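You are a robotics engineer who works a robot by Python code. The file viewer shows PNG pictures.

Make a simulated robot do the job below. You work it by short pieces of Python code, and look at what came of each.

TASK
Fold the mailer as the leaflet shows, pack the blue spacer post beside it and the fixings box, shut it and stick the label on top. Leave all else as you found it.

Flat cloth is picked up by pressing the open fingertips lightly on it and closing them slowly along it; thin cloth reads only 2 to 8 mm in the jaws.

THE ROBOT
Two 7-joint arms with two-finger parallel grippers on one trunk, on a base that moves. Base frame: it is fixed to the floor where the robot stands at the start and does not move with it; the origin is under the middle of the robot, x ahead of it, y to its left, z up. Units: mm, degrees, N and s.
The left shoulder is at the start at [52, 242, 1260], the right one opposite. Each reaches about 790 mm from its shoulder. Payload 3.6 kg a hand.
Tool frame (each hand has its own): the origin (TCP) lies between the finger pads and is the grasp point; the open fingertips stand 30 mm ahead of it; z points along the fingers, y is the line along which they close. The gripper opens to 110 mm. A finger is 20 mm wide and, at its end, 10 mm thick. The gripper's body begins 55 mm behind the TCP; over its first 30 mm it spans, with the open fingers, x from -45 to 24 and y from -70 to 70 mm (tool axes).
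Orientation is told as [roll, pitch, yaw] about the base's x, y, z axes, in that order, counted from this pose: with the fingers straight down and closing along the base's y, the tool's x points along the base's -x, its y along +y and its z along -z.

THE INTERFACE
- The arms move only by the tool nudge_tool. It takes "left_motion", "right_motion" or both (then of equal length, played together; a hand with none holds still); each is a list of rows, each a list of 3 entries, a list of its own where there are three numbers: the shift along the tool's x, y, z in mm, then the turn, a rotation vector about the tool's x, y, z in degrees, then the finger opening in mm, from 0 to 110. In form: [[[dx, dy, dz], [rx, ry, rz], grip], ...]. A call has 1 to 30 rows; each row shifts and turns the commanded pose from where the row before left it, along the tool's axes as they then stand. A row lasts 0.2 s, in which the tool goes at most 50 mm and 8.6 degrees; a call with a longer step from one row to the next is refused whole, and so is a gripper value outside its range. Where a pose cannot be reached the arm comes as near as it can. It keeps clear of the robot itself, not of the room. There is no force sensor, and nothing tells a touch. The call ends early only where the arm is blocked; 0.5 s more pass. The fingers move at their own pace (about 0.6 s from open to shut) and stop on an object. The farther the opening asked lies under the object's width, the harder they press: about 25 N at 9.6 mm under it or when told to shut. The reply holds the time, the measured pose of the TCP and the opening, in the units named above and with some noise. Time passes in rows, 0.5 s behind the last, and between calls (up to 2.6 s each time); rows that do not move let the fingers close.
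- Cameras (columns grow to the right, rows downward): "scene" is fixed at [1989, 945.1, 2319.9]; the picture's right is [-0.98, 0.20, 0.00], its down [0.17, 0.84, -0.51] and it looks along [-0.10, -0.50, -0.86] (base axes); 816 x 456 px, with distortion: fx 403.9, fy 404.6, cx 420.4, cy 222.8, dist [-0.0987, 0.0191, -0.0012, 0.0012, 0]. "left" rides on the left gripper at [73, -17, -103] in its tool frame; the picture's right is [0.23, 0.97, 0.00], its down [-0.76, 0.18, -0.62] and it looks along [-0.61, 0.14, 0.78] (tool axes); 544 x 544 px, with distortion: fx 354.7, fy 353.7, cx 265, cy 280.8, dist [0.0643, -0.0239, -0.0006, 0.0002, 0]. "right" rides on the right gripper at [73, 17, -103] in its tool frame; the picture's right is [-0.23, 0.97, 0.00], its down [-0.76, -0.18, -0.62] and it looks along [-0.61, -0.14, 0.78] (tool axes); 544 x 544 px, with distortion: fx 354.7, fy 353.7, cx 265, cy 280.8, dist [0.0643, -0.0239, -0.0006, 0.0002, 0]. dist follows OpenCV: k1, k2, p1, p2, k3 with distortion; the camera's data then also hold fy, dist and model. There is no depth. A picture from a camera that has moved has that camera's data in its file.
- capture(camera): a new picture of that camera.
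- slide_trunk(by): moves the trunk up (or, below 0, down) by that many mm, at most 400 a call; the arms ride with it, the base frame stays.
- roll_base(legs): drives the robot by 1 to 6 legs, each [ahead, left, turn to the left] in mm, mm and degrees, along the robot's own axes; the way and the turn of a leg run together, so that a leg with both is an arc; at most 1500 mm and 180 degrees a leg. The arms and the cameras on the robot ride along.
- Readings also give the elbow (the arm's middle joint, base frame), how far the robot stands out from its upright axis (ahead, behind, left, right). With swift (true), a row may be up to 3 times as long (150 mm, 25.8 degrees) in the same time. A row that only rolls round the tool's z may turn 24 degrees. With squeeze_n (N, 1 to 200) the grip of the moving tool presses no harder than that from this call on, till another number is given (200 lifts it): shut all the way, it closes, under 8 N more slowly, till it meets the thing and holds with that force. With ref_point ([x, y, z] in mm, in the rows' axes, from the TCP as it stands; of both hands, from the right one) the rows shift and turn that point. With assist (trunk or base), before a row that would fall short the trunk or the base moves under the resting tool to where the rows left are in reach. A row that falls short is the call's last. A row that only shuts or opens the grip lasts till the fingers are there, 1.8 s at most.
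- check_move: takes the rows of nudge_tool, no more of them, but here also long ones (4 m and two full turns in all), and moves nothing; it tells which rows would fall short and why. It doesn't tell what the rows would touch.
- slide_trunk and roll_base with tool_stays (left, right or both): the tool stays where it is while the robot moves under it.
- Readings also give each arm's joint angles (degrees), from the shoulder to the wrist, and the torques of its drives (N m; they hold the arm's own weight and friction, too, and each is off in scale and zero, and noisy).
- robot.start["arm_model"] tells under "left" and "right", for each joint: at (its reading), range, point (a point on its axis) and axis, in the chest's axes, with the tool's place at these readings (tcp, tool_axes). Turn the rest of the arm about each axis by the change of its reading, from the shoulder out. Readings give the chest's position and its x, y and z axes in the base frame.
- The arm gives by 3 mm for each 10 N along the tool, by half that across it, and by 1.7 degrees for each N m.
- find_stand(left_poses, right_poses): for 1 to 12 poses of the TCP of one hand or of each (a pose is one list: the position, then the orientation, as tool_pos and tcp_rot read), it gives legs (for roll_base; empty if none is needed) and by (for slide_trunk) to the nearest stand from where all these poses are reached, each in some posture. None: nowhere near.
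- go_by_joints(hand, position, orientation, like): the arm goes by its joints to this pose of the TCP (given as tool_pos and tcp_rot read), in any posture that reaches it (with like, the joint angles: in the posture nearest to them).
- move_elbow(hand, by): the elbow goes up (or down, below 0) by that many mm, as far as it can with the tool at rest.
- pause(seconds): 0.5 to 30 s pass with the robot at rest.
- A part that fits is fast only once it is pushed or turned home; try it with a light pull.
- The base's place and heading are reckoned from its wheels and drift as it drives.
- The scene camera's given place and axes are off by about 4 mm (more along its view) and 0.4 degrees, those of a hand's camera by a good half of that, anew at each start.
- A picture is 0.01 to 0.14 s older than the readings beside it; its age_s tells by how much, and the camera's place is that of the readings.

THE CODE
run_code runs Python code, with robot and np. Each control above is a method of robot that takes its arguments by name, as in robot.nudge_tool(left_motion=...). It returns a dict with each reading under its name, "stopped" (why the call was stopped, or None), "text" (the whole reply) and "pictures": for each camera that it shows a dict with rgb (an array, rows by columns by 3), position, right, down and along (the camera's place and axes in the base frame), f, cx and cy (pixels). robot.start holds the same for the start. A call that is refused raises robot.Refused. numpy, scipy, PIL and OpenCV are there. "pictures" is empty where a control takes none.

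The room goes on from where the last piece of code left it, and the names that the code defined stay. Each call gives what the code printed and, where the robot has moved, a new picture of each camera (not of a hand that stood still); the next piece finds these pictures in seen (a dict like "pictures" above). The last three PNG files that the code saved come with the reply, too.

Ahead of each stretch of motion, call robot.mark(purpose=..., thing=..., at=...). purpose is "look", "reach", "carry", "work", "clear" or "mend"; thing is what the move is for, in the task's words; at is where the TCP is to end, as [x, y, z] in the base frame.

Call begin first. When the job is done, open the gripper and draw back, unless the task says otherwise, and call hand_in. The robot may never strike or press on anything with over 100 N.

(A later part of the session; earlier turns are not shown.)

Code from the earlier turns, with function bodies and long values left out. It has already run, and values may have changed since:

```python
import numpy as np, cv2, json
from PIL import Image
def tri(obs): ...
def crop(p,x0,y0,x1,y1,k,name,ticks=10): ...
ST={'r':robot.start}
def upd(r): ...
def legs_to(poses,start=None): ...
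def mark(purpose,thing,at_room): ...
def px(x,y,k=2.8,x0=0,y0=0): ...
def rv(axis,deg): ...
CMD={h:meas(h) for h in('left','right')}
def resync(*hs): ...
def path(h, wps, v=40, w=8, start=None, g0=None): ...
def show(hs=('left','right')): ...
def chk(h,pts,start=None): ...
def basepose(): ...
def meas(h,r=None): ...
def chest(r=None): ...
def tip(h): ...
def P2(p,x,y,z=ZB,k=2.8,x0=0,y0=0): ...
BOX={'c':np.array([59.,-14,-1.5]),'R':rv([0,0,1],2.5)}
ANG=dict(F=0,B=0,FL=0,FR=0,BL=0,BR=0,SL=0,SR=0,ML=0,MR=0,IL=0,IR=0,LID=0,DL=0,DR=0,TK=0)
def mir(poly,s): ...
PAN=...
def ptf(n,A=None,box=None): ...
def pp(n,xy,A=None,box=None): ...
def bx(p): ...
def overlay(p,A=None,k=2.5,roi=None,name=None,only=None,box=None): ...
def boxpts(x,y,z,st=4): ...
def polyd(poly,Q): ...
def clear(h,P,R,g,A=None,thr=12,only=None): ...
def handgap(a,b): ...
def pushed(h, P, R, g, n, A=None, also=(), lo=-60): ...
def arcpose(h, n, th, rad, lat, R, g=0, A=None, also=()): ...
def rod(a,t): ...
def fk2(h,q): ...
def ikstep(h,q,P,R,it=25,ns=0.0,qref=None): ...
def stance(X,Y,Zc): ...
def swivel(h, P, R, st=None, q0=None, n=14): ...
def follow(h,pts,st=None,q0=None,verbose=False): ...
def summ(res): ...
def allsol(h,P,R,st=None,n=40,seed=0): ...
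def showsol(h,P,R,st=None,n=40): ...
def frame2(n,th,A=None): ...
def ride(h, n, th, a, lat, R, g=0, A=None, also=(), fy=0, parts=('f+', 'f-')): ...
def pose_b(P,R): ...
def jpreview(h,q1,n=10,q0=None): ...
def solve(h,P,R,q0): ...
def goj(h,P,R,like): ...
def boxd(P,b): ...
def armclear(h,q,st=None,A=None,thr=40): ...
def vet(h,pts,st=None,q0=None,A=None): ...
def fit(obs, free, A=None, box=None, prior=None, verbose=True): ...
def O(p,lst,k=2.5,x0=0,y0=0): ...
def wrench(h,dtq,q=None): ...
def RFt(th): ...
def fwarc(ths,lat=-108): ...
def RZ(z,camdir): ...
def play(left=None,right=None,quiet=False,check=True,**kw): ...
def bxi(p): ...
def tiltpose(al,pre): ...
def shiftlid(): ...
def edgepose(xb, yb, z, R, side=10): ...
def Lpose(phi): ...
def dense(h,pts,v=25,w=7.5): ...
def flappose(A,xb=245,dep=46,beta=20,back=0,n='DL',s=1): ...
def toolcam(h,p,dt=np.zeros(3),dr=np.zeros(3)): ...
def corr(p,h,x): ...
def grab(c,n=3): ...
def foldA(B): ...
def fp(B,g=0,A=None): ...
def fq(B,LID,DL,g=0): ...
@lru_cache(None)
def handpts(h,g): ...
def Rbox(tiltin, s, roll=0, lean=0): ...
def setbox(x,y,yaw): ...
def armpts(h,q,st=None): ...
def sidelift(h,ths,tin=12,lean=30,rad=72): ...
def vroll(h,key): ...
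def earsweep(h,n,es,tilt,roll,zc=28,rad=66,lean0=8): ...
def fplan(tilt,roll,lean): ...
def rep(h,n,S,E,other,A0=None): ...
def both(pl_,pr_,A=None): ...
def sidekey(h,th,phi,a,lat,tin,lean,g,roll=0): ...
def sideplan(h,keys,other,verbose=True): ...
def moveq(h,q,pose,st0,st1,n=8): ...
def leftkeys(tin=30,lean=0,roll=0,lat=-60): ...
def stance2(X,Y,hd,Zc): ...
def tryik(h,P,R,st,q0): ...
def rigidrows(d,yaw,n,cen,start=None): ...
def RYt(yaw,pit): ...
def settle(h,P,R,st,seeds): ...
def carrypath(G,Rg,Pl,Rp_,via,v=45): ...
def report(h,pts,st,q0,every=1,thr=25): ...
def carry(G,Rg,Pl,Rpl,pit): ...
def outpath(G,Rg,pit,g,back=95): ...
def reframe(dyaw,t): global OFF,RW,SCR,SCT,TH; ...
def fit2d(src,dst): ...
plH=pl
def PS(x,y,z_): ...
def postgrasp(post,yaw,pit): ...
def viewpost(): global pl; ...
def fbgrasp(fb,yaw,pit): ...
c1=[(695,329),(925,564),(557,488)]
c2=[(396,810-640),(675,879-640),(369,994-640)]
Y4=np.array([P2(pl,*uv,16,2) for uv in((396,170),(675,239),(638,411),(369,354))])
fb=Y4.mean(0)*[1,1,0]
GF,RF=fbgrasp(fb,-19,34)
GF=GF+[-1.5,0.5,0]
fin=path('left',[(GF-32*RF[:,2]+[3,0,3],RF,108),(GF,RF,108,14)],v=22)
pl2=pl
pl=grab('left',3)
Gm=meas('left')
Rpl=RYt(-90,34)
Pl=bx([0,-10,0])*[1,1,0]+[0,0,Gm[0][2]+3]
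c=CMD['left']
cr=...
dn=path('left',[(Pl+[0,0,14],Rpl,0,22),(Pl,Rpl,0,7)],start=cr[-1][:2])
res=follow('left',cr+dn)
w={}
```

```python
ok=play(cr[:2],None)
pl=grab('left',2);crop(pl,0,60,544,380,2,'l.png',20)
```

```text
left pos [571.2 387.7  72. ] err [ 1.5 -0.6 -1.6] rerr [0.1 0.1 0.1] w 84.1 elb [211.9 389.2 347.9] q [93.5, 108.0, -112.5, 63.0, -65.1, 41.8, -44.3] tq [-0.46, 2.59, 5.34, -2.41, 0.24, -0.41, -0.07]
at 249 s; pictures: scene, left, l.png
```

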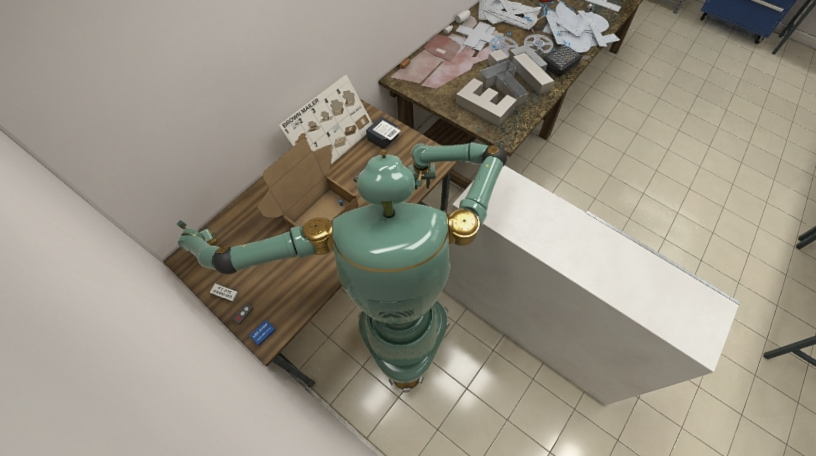

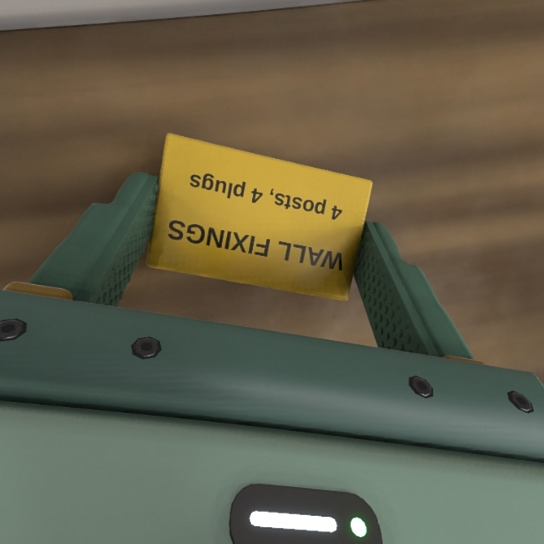

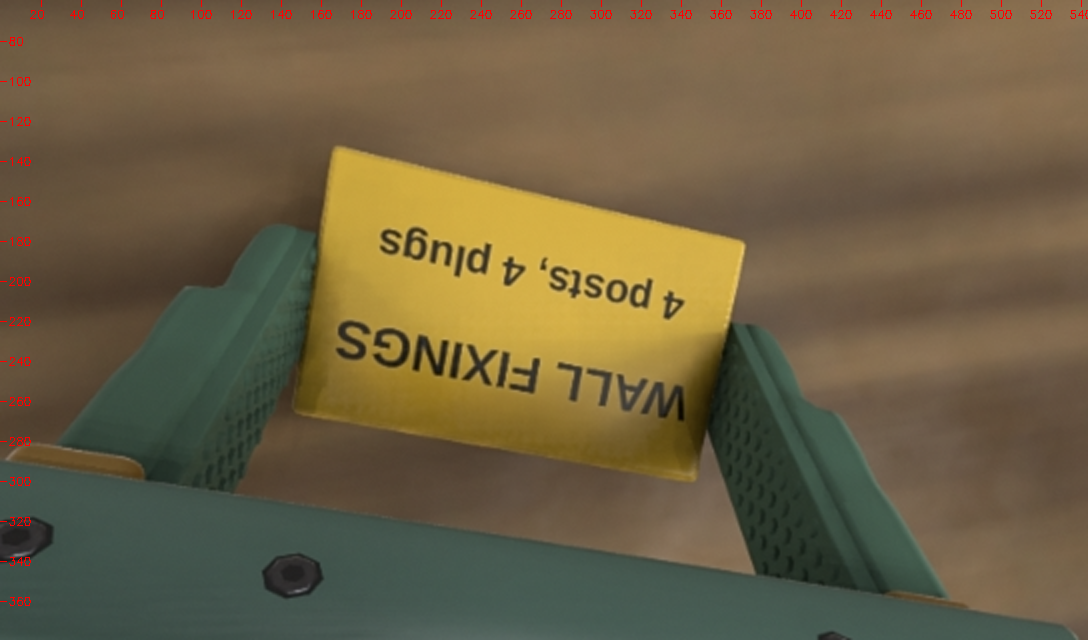

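```python
ok=play(cr[2:],None)
pl=grab('left',3);overlay(pl,name='l.png',k=2.5)
```

```text
left pos [278.6 -41.8 102.5] err [-1.7 -0.5 -0.1] rerr [-0.2  0.2  0.2] w 84.1 elb [268. 339. 349.] q [74.0, 95.1, -85.3, 137.8, -120.2, 45.5, -6.8] tq [4.03, 5.32, 5.35, 1.37, -0.02, -0.59, -0.03]
at 253 s; pictures: scene, left, l.png
```

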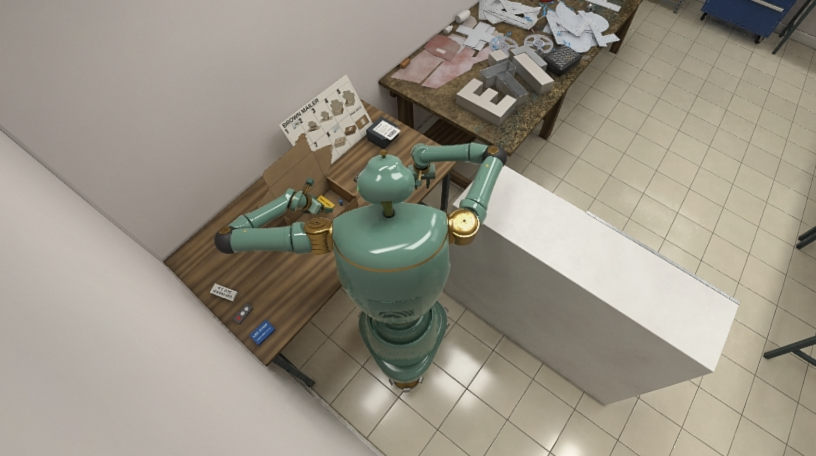

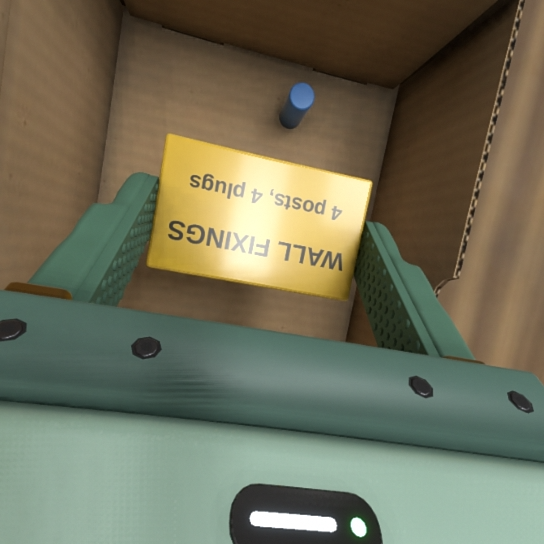

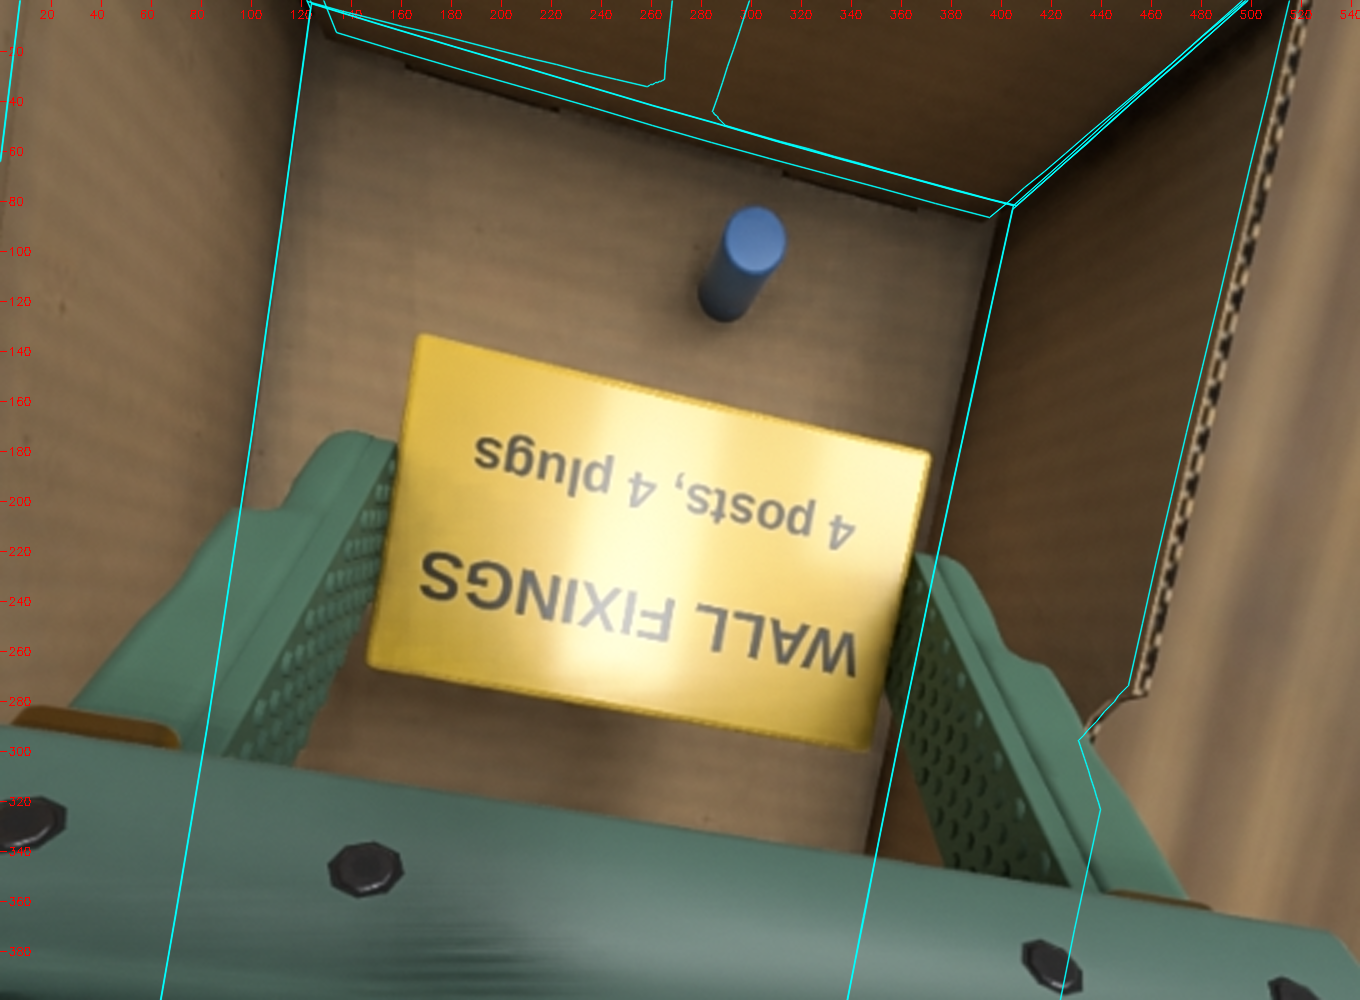

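```python
resync('left');Pl[2]=32.3
dn=path('left',[(Pl+[0,0,14],Rpl,0,22),(Pl,Rpl,0,7)])
ok=play(dn,None)
c=CMD['left']
mark('clear','fixings box',c[0]+[0,20,110])
ok=play([(c[0],c[1],98),(c[0]+[0,3,12],c[1],98),(c[0]+[0,8,38],c[1],98)],None,squeeze_n=200)
pl=grab('left',3);overlay(pl,name='l.png',k=2)
```

```text
left pos [282.8 -49.9  32.3] err [ 2.5 -0.6 -0. ] rerr [-0.2  0.2  0.2] w 84.1 elb [285.6 311.8 322.9] q [66.8, 87.6, -90.7, 130.4, -132.2, 36.1, 2.8] tq [5.89, 6.13, 5.34, 2.38, 0.03, -0.48, -0.06]
left pos [281.2 -42.1  73.4] err [ 0.9 -0.8  3.1] rerr [-0.1  0.1 -0.3] w 98.3 elb [275.6 331.4 343. ] q [69.4, 92.7, -86.8, 134.7, -124.2, 40.6, -4.3] tq [5.13, 5.95, 5.33, 1.6, -0.1, -0.41, 0.05]
at 257 s; pictures: scene, left, l.png
```

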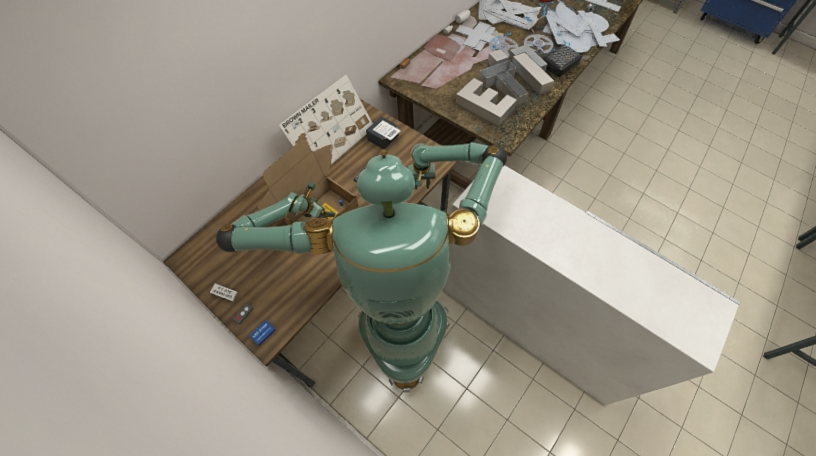

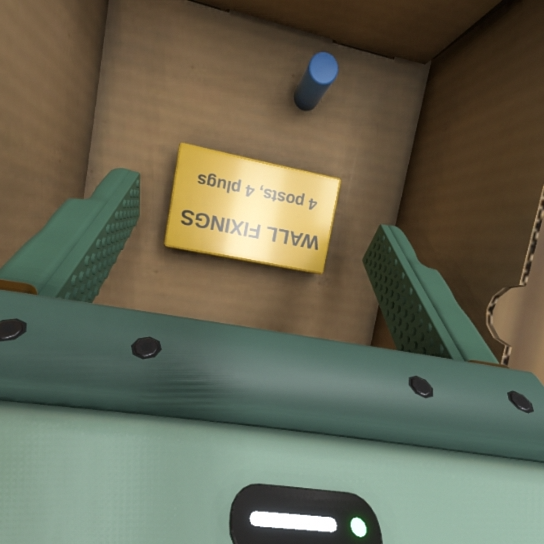

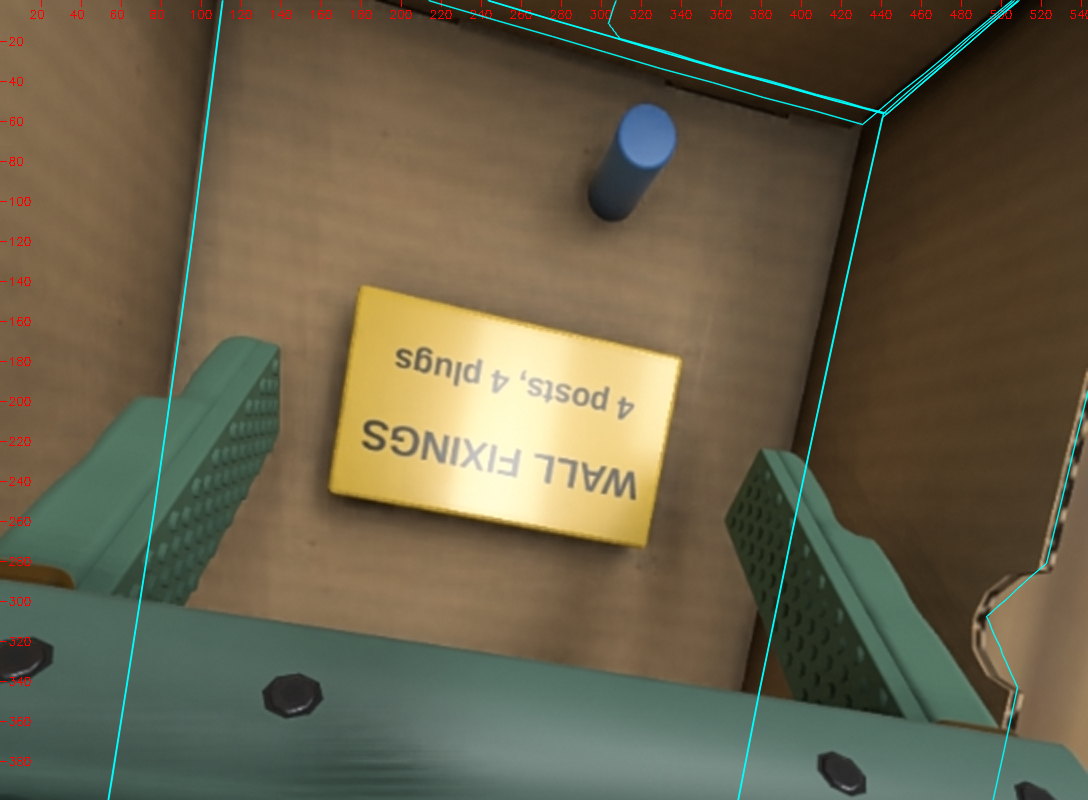

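```python
ps=grab('scene',8);overlay(ps,roi=(240,120,380,240),k=8,name='s.png',only=['LID','TK','DL','DR','B'])
crop(ps,240,120,380,240,8,'s2.png',20)
```

```text
at 257 s; pictures: s.png, s2.png
```

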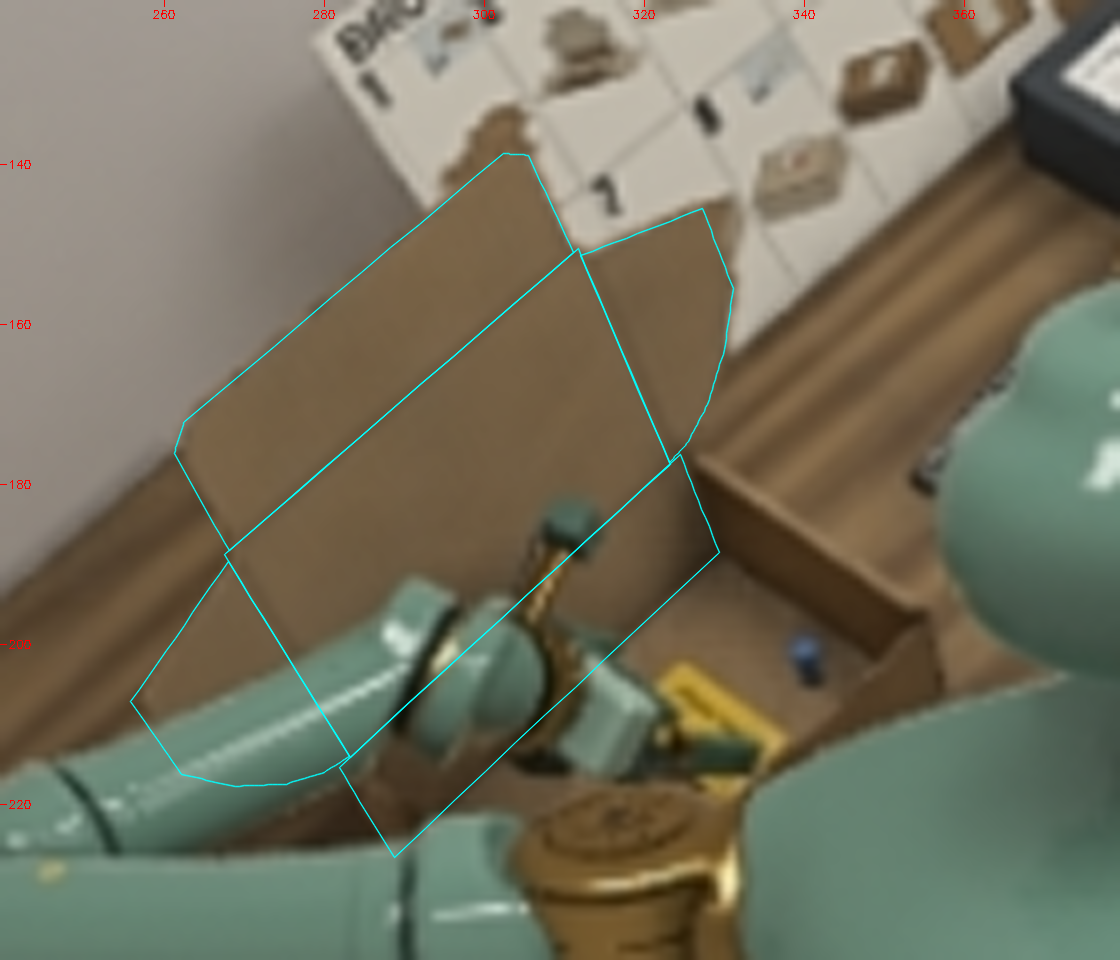

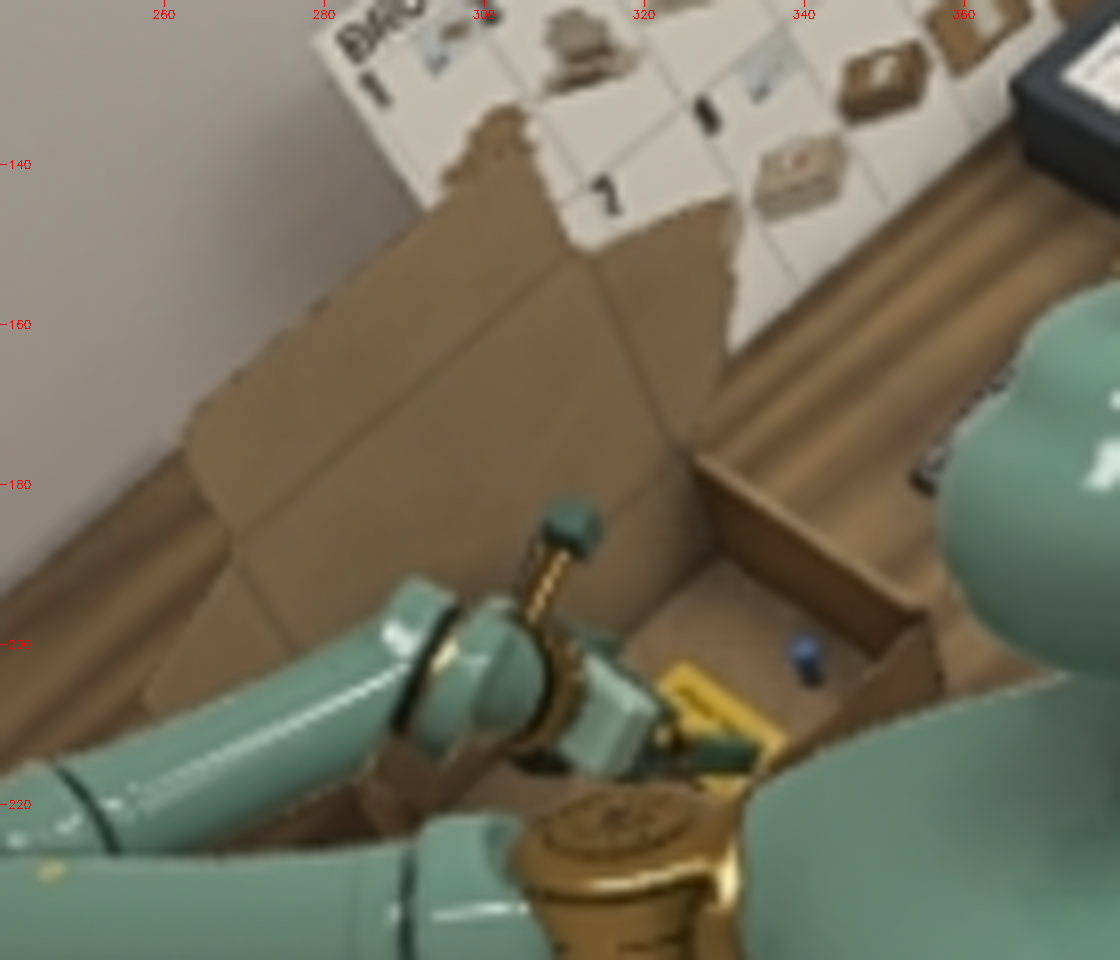

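```python
def flapgrip(h,A,stip=283,d=58,beta=86,back=0,tw=0):
    s=1 if h=='left' else -1;Rn,T=ptf('D'+h[0].upper(),A);b=np.radians(beta)
    z=Rn@[-np.sin(b),-s*np.cos(b),0];x=Rn@[-np.cos(b),s*np.sin(b),0];R=np.stack([x,np.cross(z,x),z],1)
    if tw: R=rv(BOX['R'][:,1],-tw)@R
    return T+Rn@[stip,s*(122+d),0]-(30+back)*R[:,2],R
def lidseq(A0):
    S=[]
    for t in np.linspace(0,1,13): S.append(dict(A0,DL=A0['DL']+(96-A0['DL'])*t,DR=A0['DR']+(96-A0['DR'])*t))
    for t in np.linspace(0,1,9)[1:]: S.append(dict(S[12],B=A0['B']+(90-A0['B'])*min(1,2.5*t),LID=A0['LID']+(52-A0['LID'])*t))
    return S
AS=lidseq(ANG)
for Xb,zc in((-190,480),(-190,520),(-190,560),(-215,500)):
    st=stance2(Xb,-39,0,zc);print(Xb,zc)
    for h,seed in(('left',[110,20,-110,40,120,-100,-30]),('right',[110,20,-110,40,120,-100,0])):
        P,R=flapgrip(h,AS[0],back=45);o=settle(h,P,R,st,[seed])
        if not o: print('  ',h,'hover no reach');continue
        pts=[(*flapgrip(h,A),0) for A in AS];res=follow(h,pts,st,o[0][0])
        print('  ',h,o[0][0].round(),res[12][4].round(),summ(res))
P,R=flapgrip('left',AS[-1]);print(P,P-235*R[:,2])
for A in AS[::4]: print(clear('left',*flapgrip('left',A),2.4,A,thr=20))
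```

```text
-190 480
   left [  97.   22.  -99.   55.  137. -106.  -27.] [ 107.   18. -121.   80.  132.  -80.   83.] maxerr 0.0 margin 5 (j7) elbY 278..322 elbZ 377..549 qend [  78.   25. -128.  121.   36. -112.  167.]
   right [  96.   22.  -98.   56.  136. -106.  -23.] [ 106.   19. -120.   80.  132.  -81.   83.] maxerr 0.0 margin 7 (j7) elbY -400..-357 elbZ 375..544 qend [  78.   26. -127.  122.   35. -111.  165.]
-190 520
   left [  93.   19. -102.   50.  135. -100.  -32.] [ 102.   16. -123.   76.  129.  -76.   80.] maxerr 0.0 margin 8 (j7) elbY 268..311 elbZ 388..567 qend [  71.   24. -127.  113.   29. -106.  164.]
   right [  92.   20. -101.   51.  134. -100.  -29.] [ 101.   17. -122.   76.  129.  -77.   80.] maxerr 0.0 margin 9 (j7) elbY -392..-347 elbZ 388..563 qend [  71.   25. -127.  114.   28. -106.  163.]
-190 560
   left [  88.   16. -104.   43.  133.  -96.  -38.] [  96.   14. -124.   71.  127.  -73.   77.] maxerr 0.0 margin 11 (j7) elbY 249..304 elbZ 402..580 qend [  65.   23. -126.  105.   22. -100.  161.]
   right [  87.   17. -101.   44.  131.  -97.  -34.] [  95.   15. -122.   70.  126.  -74.   77.] maxerr 0.0 margin 12 (j7) elbY -386..-332 elbZ 401..573 qend [  64.   24. -125.  105.   21.  -99.  160.]
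-215 500
   left [  92.   13.  -97.   36.  135. -107.  -36.] [ 102.   15. -120.   70.  133.  -82.   78.] maxerr 0.0 margin 10 (j7) elbY 243..312 elbZ 390..549 qend [  76.   25. -127.  114.   31. -103.  162.]
   right [  93.   14.  -97.   38.  135. -107.  -32.] [ 102.   15. -119.   69.  132.  -82.   78.] maxerr 0.0 margin 11 (j7) elbY -393..-326 elbZ 390..546 qend [  76.   25. -127.  114.   30. -102.  161.]
[222.2  76.2 124.2] [ 27.4  73.8 255.7]
{'f+:DL': -0.0, 'f-:DL': -0.0}
{'f+:DL': -0.0, 'f-:DL': -0.0}
{'f+:DL': -0.0, 'f-:DL': -0.0, 'body:TK': 19.7}
{'f+:DL': -0.0, 'f-:DL': -0.0, 'body:TK': 15.4}
{'f+:DL': -0.0, 'f-:DL': -0.0, 'body:TK': 15.4}
{'f+:FL': 18.8, 'f+:SL': 11.4, 'f+:ML': 10.3, 'f+:IL': 10.3, 'f+:DL': -0.0, 'f-:ML': 15.2, 'f-:IL': 15.2, 'f-:DL': -0.0, 'body:TK': 15.4}
at 257 s; pictures: none, as the robot has not moved
```

```python
stL=stance2(-198,-39,0,550)
def tuckpinch(A,r=46,eng=26,out=0,sg=-1):
    Rn,T=ptf('TK',A);z=Rn@[0,1,0];x=sg*Rn[:,0];R=np.stack([x,np.cross(z,x),z],1)
    return T+Rn@[347+r,-118+eng-out,0]-30*z,R
def lidA(A,s=62,y=0,tilt=15,lean=-4):
    R=Rbox(tilt,1,-90,lean);return ride('left','LID',A['LID'],s,y,R,0,A),R
def tuckB(A,r=55,y=0,yaw=22,pit=58):
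    R=BOX['R']@RYt(yaw,pit);return ride('right','TK',A['TK'],r,y,R,0,A),R
A1=dict(AS[-1],LID=44,DL=89,DR=89)
print('S');
SS=[dict(A1,TK=t,LID=44+8*t/95) for t in np.linspace(0,95,9)]
for sg in(-1,1):
    P,R=tuckpinch(SS[0],out=40,sg=sg);print('sg',sg);showsol('right',P,R,stL,30)
    for seed in([60,40,-90,70,-60,80,0],[60,40,-90,70,120,-80,0],[60,40,-90,70,-60,80,120],[60,40,-90,70,120,-80,-120]):
        o=settle('right',P,R,stL,[seed])
        if o: print('   ',o[0][0].round(),summ(follow('right',[(*tuckpinch(A,sg=sg),0) for A in SS],stL,o[0][0])))
print([clear('right',*tuckpinch(A),2.4,A,thr=10) for A in SS[::4]])
print('A');
for lam in(38,44,62,91):
    A=dict(A1,LID=lam,TK=0 if lam<50 else 95);P,R=lidA(A);o=settle('left',P,R,stL,[[90,16,-104,43,133,-96,-38]]);print(lam,P.round(),o[0][0].round() if o else None,clear('left',P,R,0,A,thr=20))
print('B')
for lam,t in((50,58),(58,100),(66,105)):
    A=dict(A1,LID=lam,TK=t);P,R=tuckB(A);o=settle('right',P,R,stL,[[70,24,-125,105,21,-99,-20],[70,24,-125,105,-150,99,160]]);print(lam,t,P.round(),(P-235*R[:,2]).round(),[x[0].round() for x in o],clear('right',P,R,0,A,thr=20),handgap((*lidA(A),0),(P,R,0)))
```

```text
S
sg -1
     [ -63. -438.  294.] [ 18.  32. -21.  81. -81.  93.  13.]
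     [  13. -506.  412.] [ 54.  51. -90.  81. -20.  72. -13.]
     [  93. -463.  494.] [  87.   39. -147.   81.   19.   85.  -46.]
     [ -70. -364.  260.] [  15.   15.    1.   81.  143. -115.  -93.]
     [ -48. -471.  325.] [  24.   41.  -38.   81.  164.  -83. -124.]
     [  55. -494.  459.] [  74.   48. -123.   81. -135.  -75. -168.]
    [ 43.  50. -73.  81. -33.  73.  -5.] maxerr 0.0 margin 57 (j2) elbY -489..-433 elbZ 312..375 qend [  30.   34.  -57.   63.  -53.   81. -112.]
    [  17.   30.  -18.   81.  152.  -96. -109.] maxerr 51.9 margin 0 (j7) elbY -406..-229 elbZ 247..277 qend [  25.  -13.   43.   62.  134. -164. -172.]
    [ 32.  47. -54.  81. -48.  76.   3.] maxerr 0.0 margin 53 (j2) elbY -477..-420 elbZ 296..344 qend [  25.   30.  -44.   63.  -65.   86. -108.]
    [  17.   30.  -18.   81.  152.  -95. -109.] maxerr 51.9 margin 0 (j7) elbY -407..-229 elbZ 247..277 qend [  25.  -13.   43.   62.  134. -164. -172.]
sg 1
     [  -1. -505.  395.] [ 47.  51. -79.  81. -28.  72. 172.]
     [  54. -495.  458.] [  74.   48. -122.   81.    2.   75.  150.]
     [  93. -463.  494.] [  87.   39. -147.   81.   19.   85.  134.]
     [ -63. -438.  295.] [ 18.  32. -22.  81. 154. -92.  68.]
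     [  10. -506.  408.] [  53.   51.  -88.   81. -162.  -72.   28.]
     [  93. -463.  494.] [  87.   39. -147.   81. -112.  -85.    3.]
    [  21.   38.  -31.   81.  -71.   86. -169.] maxerr 396.6 margin 0 (j7) elbY -440..-384 elbZ 268..300 qend [  18.   21.  -23.   64.  -90.   97. -172.]
    [ 17.  30. -18.  81. 152. -95.  70.] maxerr 0.0 margin 18 (j5) elbY -408..-312 elbZ 249..278 qend [  16.    5.    6.   63.  133. -121.  -30.]
    [  65.   50. -107.   81.   -8.   73.  158.] maxerr 0.0 margin 13 (j7) elbY -490..-447 elbZ 347..431 qend [ 43.  37. -84.  63. -27.  77.  57.]
[{'f+:TK': -0.0, 'f-:TK': -0.0}, {'f+:TK': -0.0, 'f-:TK': -0.0}, {'f+:TK': -0.0, 'f+:DR': -0.8, 'f-:TK': -0.0}]
A
38 [339. -31. 171.] [  78.    3. -103.   46.  123.  -73.  -30.] {'f+:LID': 7.4, 'f-:LID': 0.0, 'body:LID': 18.3}
44 [333. -31. 167.] [  78.    4. -104.   49.  122.  -72.  -28.] {'f+:LID': 6.7, 'f-:LID': -0.0}
62 [318. -31. 152.] [  77.    5. -105.   53.  119.  -68.  -27.] {'f+:LID': 4.1, 'f-:LID': 0.0}
91 [307. -31. 119.] [  73.    4. -106.   51.  117.  -65.  -28.] {'f+:LID': -0.0, 'f-:LID': 0.9}
B
50 58 [158. -49. 204.] [ -27. -125.  329.] [array([  68.,   20., -121.,  122.,   20., -102.,  -43.])] {'f+:TK': -0.0, 'f-:TK': 1.2} 91
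58 100 [173. -49. 145.] [ -12. -125.  269.] [array([  62.,   19., -122.,  110.,   10.,  -91.,  -44.])] {'f+:TK': -0.0, 'f-:TK': 3.5} 101
66 105 [171. -49. 119.] [ -14. -125.  244.] [array([  59.,   18., -122.,  105.,    6.,  -88.,  -44.])] {'f+:F': 9.0, 'f+:TK': -0.0, 'f-:F': 12.1, 'f-:TK': 3.7} 100
at 257 s; pictures: none, as the robot has not moved
```

```python
resync()
Lc,Rc=CMD['left'],CMD['right']
L2=(Lc[0]+[0,0,195],Lc[1],98);b0=basepose()
rel=rv([0,0,1],-b0[2])@(Rc[0]+[0,0,195]-[b0[0],b0[1],0]);relR=rv([0,0,1],-b0[2])@Rc[1]
q=np.array(ST['r']['left_joint angles']);q,e=moveq('left',q,L2,chest(),stance2(b0[0],b0[1],b0[2],548))
for t in(0,.25,.5,.75,1):
    X,Y,hd=b0[0]+(-199-b0[0])*t,b0[1]+(-39-b0[1])*t,b0[2]*(1-t);st=stance2(X,Y,hd,548);c,C=st
    q,e,p=ikstep('left',q,C.T@(L2[0]-c),C.T@L2[1],25,0.03);Rz=rv([0,0,1],hd);R2=(Rz@rel+[X,Y,0],Rz@relR,40)
    print(t,round(e),q.round(),(c+C@p[3]).round(),armclear('left',q,st,thr=60),R2[0].round(),handgap(L2,R2),clear('right',*R2,thr=60))
print(clear('left',*L2,thr=60))
```

```text
0 0 [  65.   84.  -86.  125. -119.   45.  -10.] [261. 337. 521.] {} [   0. -390.  304.] 349 {}
0.25 0 [  69.   69.  -84.  118. -117.   52.  -19.] [237. 343. 490.] {} [  89. -356.  304.] 281 {}
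0.5 0 [  72.   54.  -85.  109. -114.   57.  -29.] [205. 339. 472.] {} [ 164. -306.  304.] 208 {}
0.75 0 [  75.   39.  -86.   99. -109.   61.  -40.] [167. 327. 464.] {} [ 223. -243.  304.] 126 {}
1 0 [  76.   25.  -88.   87. -104.   64.  -52.] [126. 306. 461.] {} [ 264. -169.  304.] 44 {}
{'f-:LID': 46.7, 'f-:TK': 47.4, 'body:TK': 59.6}
at 257 s; pictures: none, as the robot has not moved
```

```python
mark('reach','dust flaps of the lid',L2[0])
r=upd(robot.slide_trunk(by=196));show();resync();print(chest()[0])
pl_prev=grab('left',3)
if not r['stopped']:
    r=upd(robot.roll_base(legs=legs_to([(-199,-39,0)]),tool_stays='left'));print(basepose());show();resync()
pl=grab('left',3);pr=grab('right',3)
Image.fromarray(np.vstack([crop(pl_prev,0,0,544,310,2.5,None,20),crop(pl,0,0,544,310,2.5,None,20)])).save('l.png')
```

```text
left pos [283.2 -43.2 267.7] err [  2.   -1.  194.3] rerr [ 0.   0.1 -0.1] w 98.3 elb [259.9 339.9 508.5] q [40.2, 83.5, -59.8, 125.0, -120.0, 47.7, -12.2] tq [7.18, 8.61, 6.11, 2.03, 0.07, -0.36, -0.03]
right pos [   2.5 -390.7  302.2] err [  2.2  -1.1 193.5] rerr [0. 0. 0.] w 39.7 elb [-271.2 -448.1  571.1] q [99.6, 29.3, -108.8, 97.3, 119.9, -88.1, 92.0] tq [16.55, 0.35, 8.15, -0.77, 0.03, 0.01, 0.0]
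[-196.5   23.8  547.5]
(np.float64(-195.8012592802803), np.float64(-43.3131587116211), np.float64(1.8981505947745916))
left pos [283.4 -24.6 268.5] err [ 0.2 18.6  0.8] rerr [0.1 0.1 2.5] w 98.3 elb [ 98.4 308.9 418.9] q [66.4, 23.5, -73.7, 86.7, -117.2, 76.1, -55.8] tq [15.97, 0.22, 6.56, 2.89, 0.25, -0.3, -0.01]
right pos [ 268.6 -153.7  303.5] err [266.1 237.    1.3] rerr [ 0.1 -0.  50.1] w 39.7 elb [ 137.6 -398.9  570. ] q [99.7, 29.4, -108.8, 97.5, 119.9, -88.1, 92.1] tq [15.71, 0.33, 7.5, -0.72, -0.02, 0.02, -0.04]
at 267 s; pictures: scene, right, left, l.png
```

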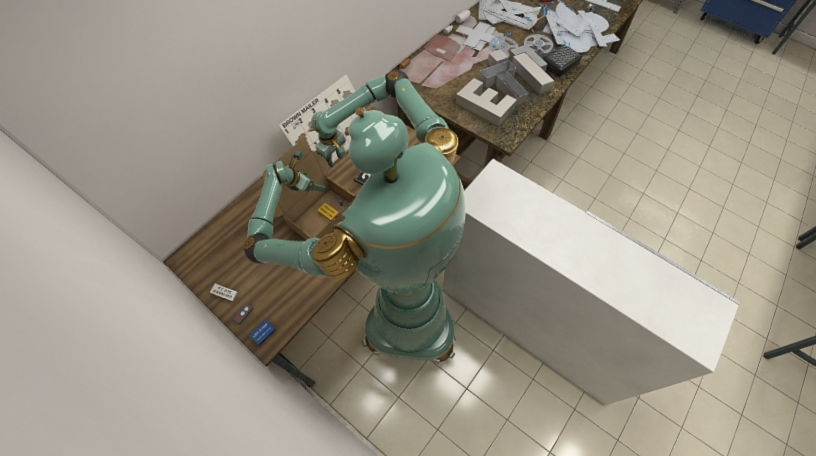

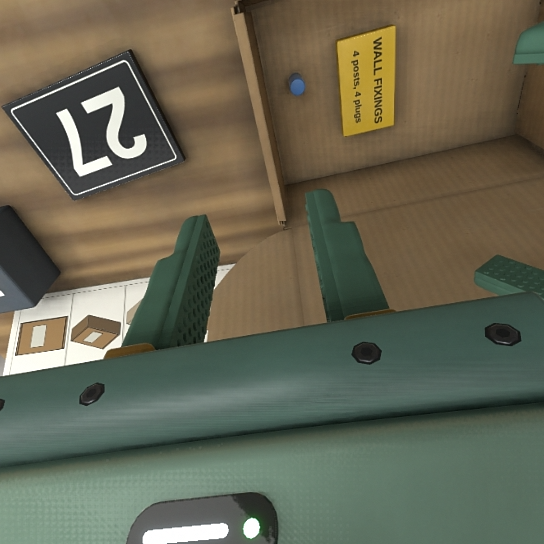

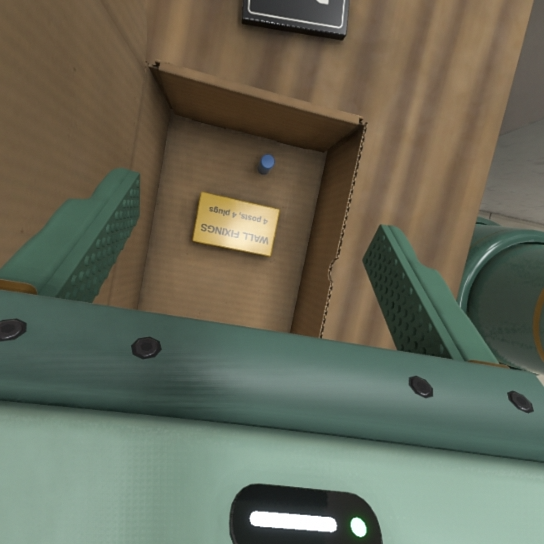

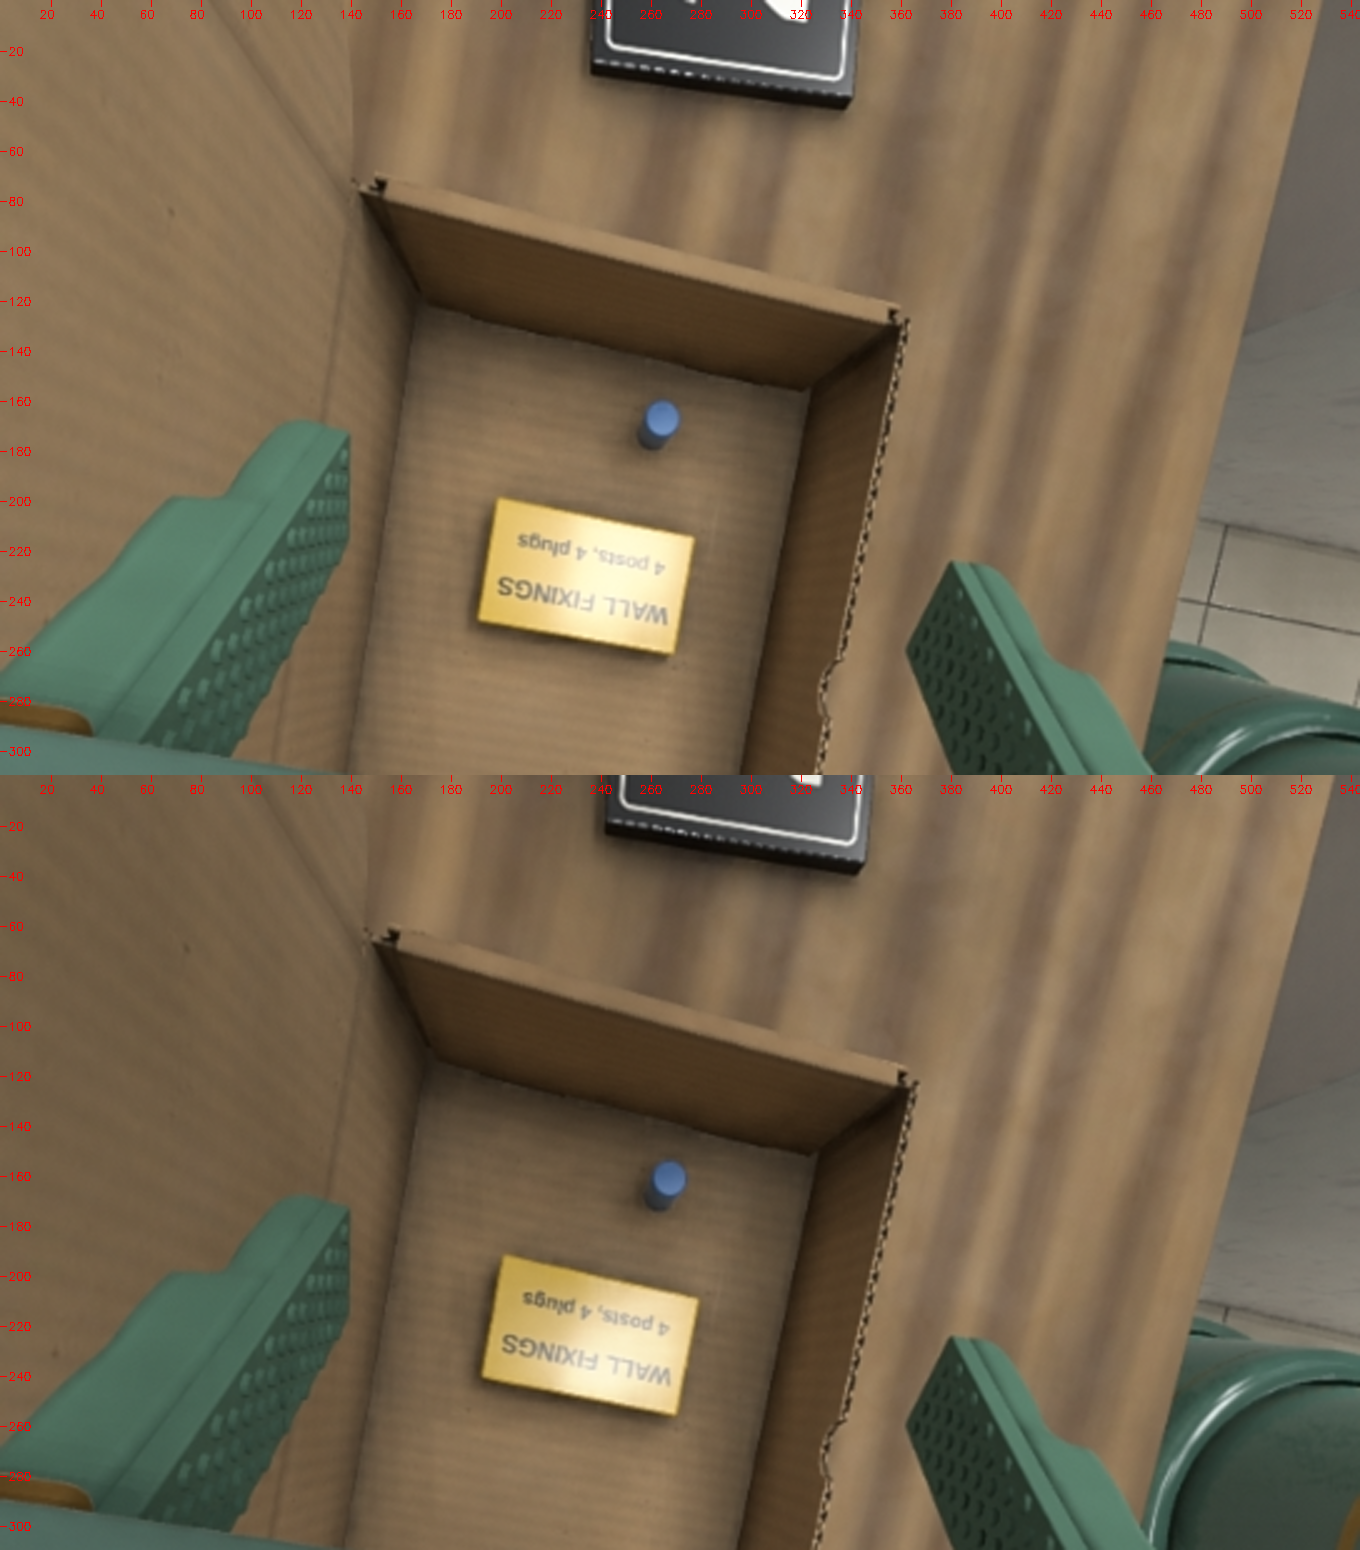

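```python
import inspect
prs=[((498,498),(503,480),11),((695,538),(699,524),11),((673,656),(677,642),11),((478,620),(481,602),11),((662,417),(669,403),29),((846,109),(859,100),-3.5),((805,391),(810,381),-0.5),((898,307),(907,293),88)]
dst=[P2(pl_prev,*a,z,2.5) for a,b,z in prs]; src=[P2(pl,*b,z,2.5) for a,b,z in prs]
for s,d in zip(src,dst): print(np.round(s,1),np.round(d,1),np.round(np.array(d)-np.array(s),1))
print(fit2d(src,dst))
names=[k for k,v in globals().items() if callable(v) and getattr(v,'__module__',None) in (None,'__main__',__name__) ]
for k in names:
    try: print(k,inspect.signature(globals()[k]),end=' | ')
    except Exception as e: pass
```

```text
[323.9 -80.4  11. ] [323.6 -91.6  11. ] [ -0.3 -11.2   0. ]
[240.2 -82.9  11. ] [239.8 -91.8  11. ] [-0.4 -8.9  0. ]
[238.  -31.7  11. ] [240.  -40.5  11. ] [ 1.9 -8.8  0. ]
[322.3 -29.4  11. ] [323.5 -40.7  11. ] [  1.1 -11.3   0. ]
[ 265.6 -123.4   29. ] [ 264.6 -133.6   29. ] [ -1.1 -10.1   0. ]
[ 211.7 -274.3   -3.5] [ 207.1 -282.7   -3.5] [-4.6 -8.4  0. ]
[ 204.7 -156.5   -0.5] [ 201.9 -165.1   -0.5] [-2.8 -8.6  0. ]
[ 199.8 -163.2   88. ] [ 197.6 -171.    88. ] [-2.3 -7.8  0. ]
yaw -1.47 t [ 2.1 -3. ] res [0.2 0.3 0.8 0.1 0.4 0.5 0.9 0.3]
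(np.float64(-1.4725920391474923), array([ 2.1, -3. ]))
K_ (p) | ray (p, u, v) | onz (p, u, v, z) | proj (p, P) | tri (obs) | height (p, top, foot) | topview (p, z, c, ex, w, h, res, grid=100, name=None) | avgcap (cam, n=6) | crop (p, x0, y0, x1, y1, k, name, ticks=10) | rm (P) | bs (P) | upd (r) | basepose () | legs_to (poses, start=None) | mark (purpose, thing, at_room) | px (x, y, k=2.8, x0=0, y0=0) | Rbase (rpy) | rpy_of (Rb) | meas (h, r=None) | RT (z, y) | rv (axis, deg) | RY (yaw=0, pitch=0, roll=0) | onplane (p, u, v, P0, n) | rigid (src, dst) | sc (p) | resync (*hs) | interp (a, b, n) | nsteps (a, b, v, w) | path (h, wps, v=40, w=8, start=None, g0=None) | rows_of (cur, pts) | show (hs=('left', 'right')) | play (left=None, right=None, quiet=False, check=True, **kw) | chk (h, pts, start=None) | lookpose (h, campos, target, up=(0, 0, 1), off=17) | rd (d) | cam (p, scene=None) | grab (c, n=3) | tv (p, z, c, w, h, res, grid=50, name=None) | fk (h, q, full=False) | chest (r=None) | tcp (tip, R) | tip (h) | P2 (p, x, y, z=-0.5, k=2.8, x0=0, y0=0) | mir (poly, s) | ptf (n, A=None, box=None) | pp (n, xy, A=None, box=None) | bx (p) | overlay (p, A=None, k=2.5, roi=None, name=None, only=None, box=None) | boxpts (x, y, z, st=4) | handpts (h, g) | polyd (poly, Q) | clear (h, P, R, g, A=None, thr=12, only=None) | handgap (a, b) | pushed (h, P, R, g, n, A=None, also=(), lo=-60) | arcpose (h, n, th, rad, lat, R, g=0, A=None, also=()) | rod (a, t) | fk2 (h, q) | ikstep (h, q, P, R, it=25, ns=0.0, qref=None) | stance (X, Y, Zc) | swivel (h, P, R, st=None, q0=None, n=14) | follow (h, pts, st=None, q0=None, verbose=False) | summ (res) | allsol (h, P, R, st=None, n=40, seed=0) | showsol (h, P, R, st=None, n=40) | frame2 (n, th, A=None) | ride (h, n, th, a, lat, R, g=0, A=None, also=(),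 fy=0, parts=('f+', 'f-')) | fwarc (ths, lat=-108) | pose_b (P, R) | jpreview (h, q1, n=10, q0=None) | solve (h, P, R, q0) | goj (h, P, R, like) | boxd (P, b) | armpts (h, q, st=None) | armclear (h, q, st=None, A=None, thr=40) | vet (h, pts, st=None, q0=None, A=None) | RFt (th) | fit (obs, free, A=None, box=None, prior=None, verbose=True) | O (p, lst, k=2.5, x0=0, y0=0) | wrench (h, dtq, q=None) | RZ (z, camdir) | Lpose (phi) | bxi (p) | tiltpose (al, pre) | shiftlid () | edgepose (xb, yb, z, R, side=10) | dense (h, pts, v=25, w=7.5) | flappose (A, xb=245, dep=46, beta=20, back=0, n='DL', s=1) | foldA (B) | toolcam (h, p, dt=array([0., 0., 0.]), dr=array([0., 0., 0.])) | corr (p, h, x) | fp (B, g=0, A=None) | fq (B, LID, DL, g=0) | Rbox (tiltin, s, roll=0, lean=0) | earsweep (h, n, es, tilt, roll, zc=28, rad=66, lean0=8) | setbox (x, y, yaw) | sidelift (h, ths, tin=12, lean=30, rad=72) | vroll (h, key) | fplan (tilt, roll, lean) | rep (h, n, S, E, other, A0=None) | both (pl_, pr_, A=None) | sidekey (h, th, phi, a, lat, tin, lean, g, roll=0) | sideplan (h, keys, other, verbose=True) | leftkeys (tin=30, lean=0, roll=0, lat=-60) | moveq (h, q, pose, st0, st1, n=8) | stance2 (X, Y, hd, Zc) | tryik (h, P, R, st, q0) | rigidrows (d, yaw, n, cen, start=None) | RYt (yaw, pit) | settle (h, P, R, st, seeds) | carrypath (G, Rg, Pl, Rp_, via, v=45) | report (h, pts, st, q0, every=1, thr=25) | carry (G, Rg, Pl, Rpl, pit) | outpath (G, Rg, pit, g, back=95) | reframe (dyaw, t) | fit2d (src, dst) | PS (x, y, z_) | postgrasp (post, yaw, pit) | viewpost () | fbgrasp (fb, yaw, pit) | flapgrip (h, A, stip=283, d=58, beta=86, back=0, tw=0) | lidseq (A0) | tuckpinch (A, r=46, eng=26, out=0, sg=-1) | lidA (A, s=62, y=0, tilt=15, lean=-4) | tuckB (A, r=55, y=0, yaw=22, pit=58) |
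at 267 s; pictures: none, as the robot has not moved
```

```python
reframe(*fit2d(src,dst))
print(basepose(), chest())
resync('left','right'); show()
pl=grab('left'); pr=grab('right'); ps=grab('scene')
overlay(pl,k=2.0,name='l.png'); overlay(pr,k=2.0,name='r.png'); crop(ps,160,60,560,300,3,'s.png',ticks=20)
print(ANG,BOX)
print(PAN)
```

```text
yaw -1.47 t [ 2.1 -3. ] res [0.2 0.3 0.8 0.1 0.4 0.5 0.9 0.3]
(np.float64(-194.78606645022012), np.float64(-41.26280659493705), np.float64(0.42555855562709866)) (array([-176.4,  -39.4,  547.9]), array([[ 1., -0.,  0.],
       [ 0.,  1.,  0.],
       [-0., -0.,  1.]]))
left pos [284.7 -34.9 268.5] err [0. 0. 0.] rerr [0. 0. 0.] w 98.3 elb [108.4 303.3 418.9] q [66.4, 23.5, -73.7, 86.7, -117.2, 76.1, -55.8] tq [15.97, 0.22, 6.56, 2.89, 0.25, -0.3, -0.01]
right pos [ 266.6 -163.6  303.5] err [0. 0. 0.] rerr [0. 0. 0.] w 39.7 elb [ 129.4 -405.3  570. ] q [99.7, 29.4, -108.8, 97.5, 119.9, -88.1, 92.1] tq [15.71, 0.33, 7.5, -0.72, -0.02, 0.02, -0.04]
{'F': 90, 'B': 85.5, 'FL': 90, 'FR': 90, 'BL': 90, 'BR': 90, 'SL': 90, 'SR': 90, 'ML': 90, 'MR': 90, 'IL': 90, 'IR': 90, 'LID': -2, 'DL': -3, 'DR': 0, 'TK': 0} {'c': array([280.3, -39.3,  -2. ]), 'R': array([[ 1., -0.,  0.],
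       [ 0.,  1.,  0.],
       [ 0.,  0.,  1.]])}
{'floor': (None, None, None, [(-87, -131), (87, -131), (87, 131), (-87, 131)]), 'F': ('floor', (-87, 0), (0, 1, 0), [(-87, -130), (-174, -130), (-174, -11), (-164, 0), (-174, 11), (-174, 130), (-87, 130)]), 'B': ('floor', (87, 0), (0, -1, 0), [(87, -130), (176, -130), (176, 130), (87, 130)]), 'LID': ('B', (176, 0), (0, -1, 0), [(176, -122), (347, -122), (347, 122), (176, 122)]), 'TK': ('LID', (347, 0), (0, -1, 0), [(347, -119), (418, -117), (429, -105), (429, 105), (418, 117), (347, 119)]), 'BL': ('B', (0, 130), (1, 0, 0), [(89, 130), (89, 207), (93, 211), (155.5, 211), (167.3, 187), (171, 130)]), 'FL': ('F', (0, 130), (1, 0, 0), [(-89, 130), (-89, 207), (-93, 211), (-155.5, 211), (-167.3, 187), (-171, 130)]), 'SL': ('floor', (0, 131), (1, 0, 0), [(-87, 131), (-87, 220), (87, 220), (87, 131)]), 'ML': ('SL', (0, 220), (1, 0, 0), [(-83, 220), (-83, 226.5), (83, 226.5), (83, 220)]), 'IL': ('ML', (0, 226.5), (1, 0, 0), [(-82.6, 226.5), (-79.8, 311.5), (79.8, 311.5), (82.6, 226.5)]), 'DL': ('LID', (0, 122), (1, 0, 0), [(177, 122), (180, 138), (192, 158), (216, 181), (248, 200), (310, 200), (342, 122)]), 'BR': ('B', (0, -130), (-1, 0, 0), [(89, -130), (89, -207), (93, -211), (155.5, -211), (167.3, -187), (171, -130)]), 'FR': ('F', (0, -130), (-1, 0, 0), [(-89, -130), (-89, -207), (-93, -211), (-155.5, -211), (-167.3, -187), (-171, -130)]), 'SR': ('floor', (0, -131), (-1, 0, 0), [(-87, -131), (-87, -220), (87, -220), (87, -131)]), 'MR': ('SR', (0, -220), (-1, 0, 0), [(-83, -220), (-83, -226.5), (83, -226.5), (83, -220)]), 'IR': ('MR', (0, -226.5), (-1, 0, 0), [(-82.6, -226.5), (-79.8, -311.5), (79.8, -311.5), (82.6, -226.5)]), 'DR': ('LID', (0, -122), (-1, 0, 0), [(177, -122), (180, -138), (192, -158), (216, -181), (248, -200),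 (310, -200), (342, -122)])}
at 267 s; pictures: l.png, r.png, s.png
```

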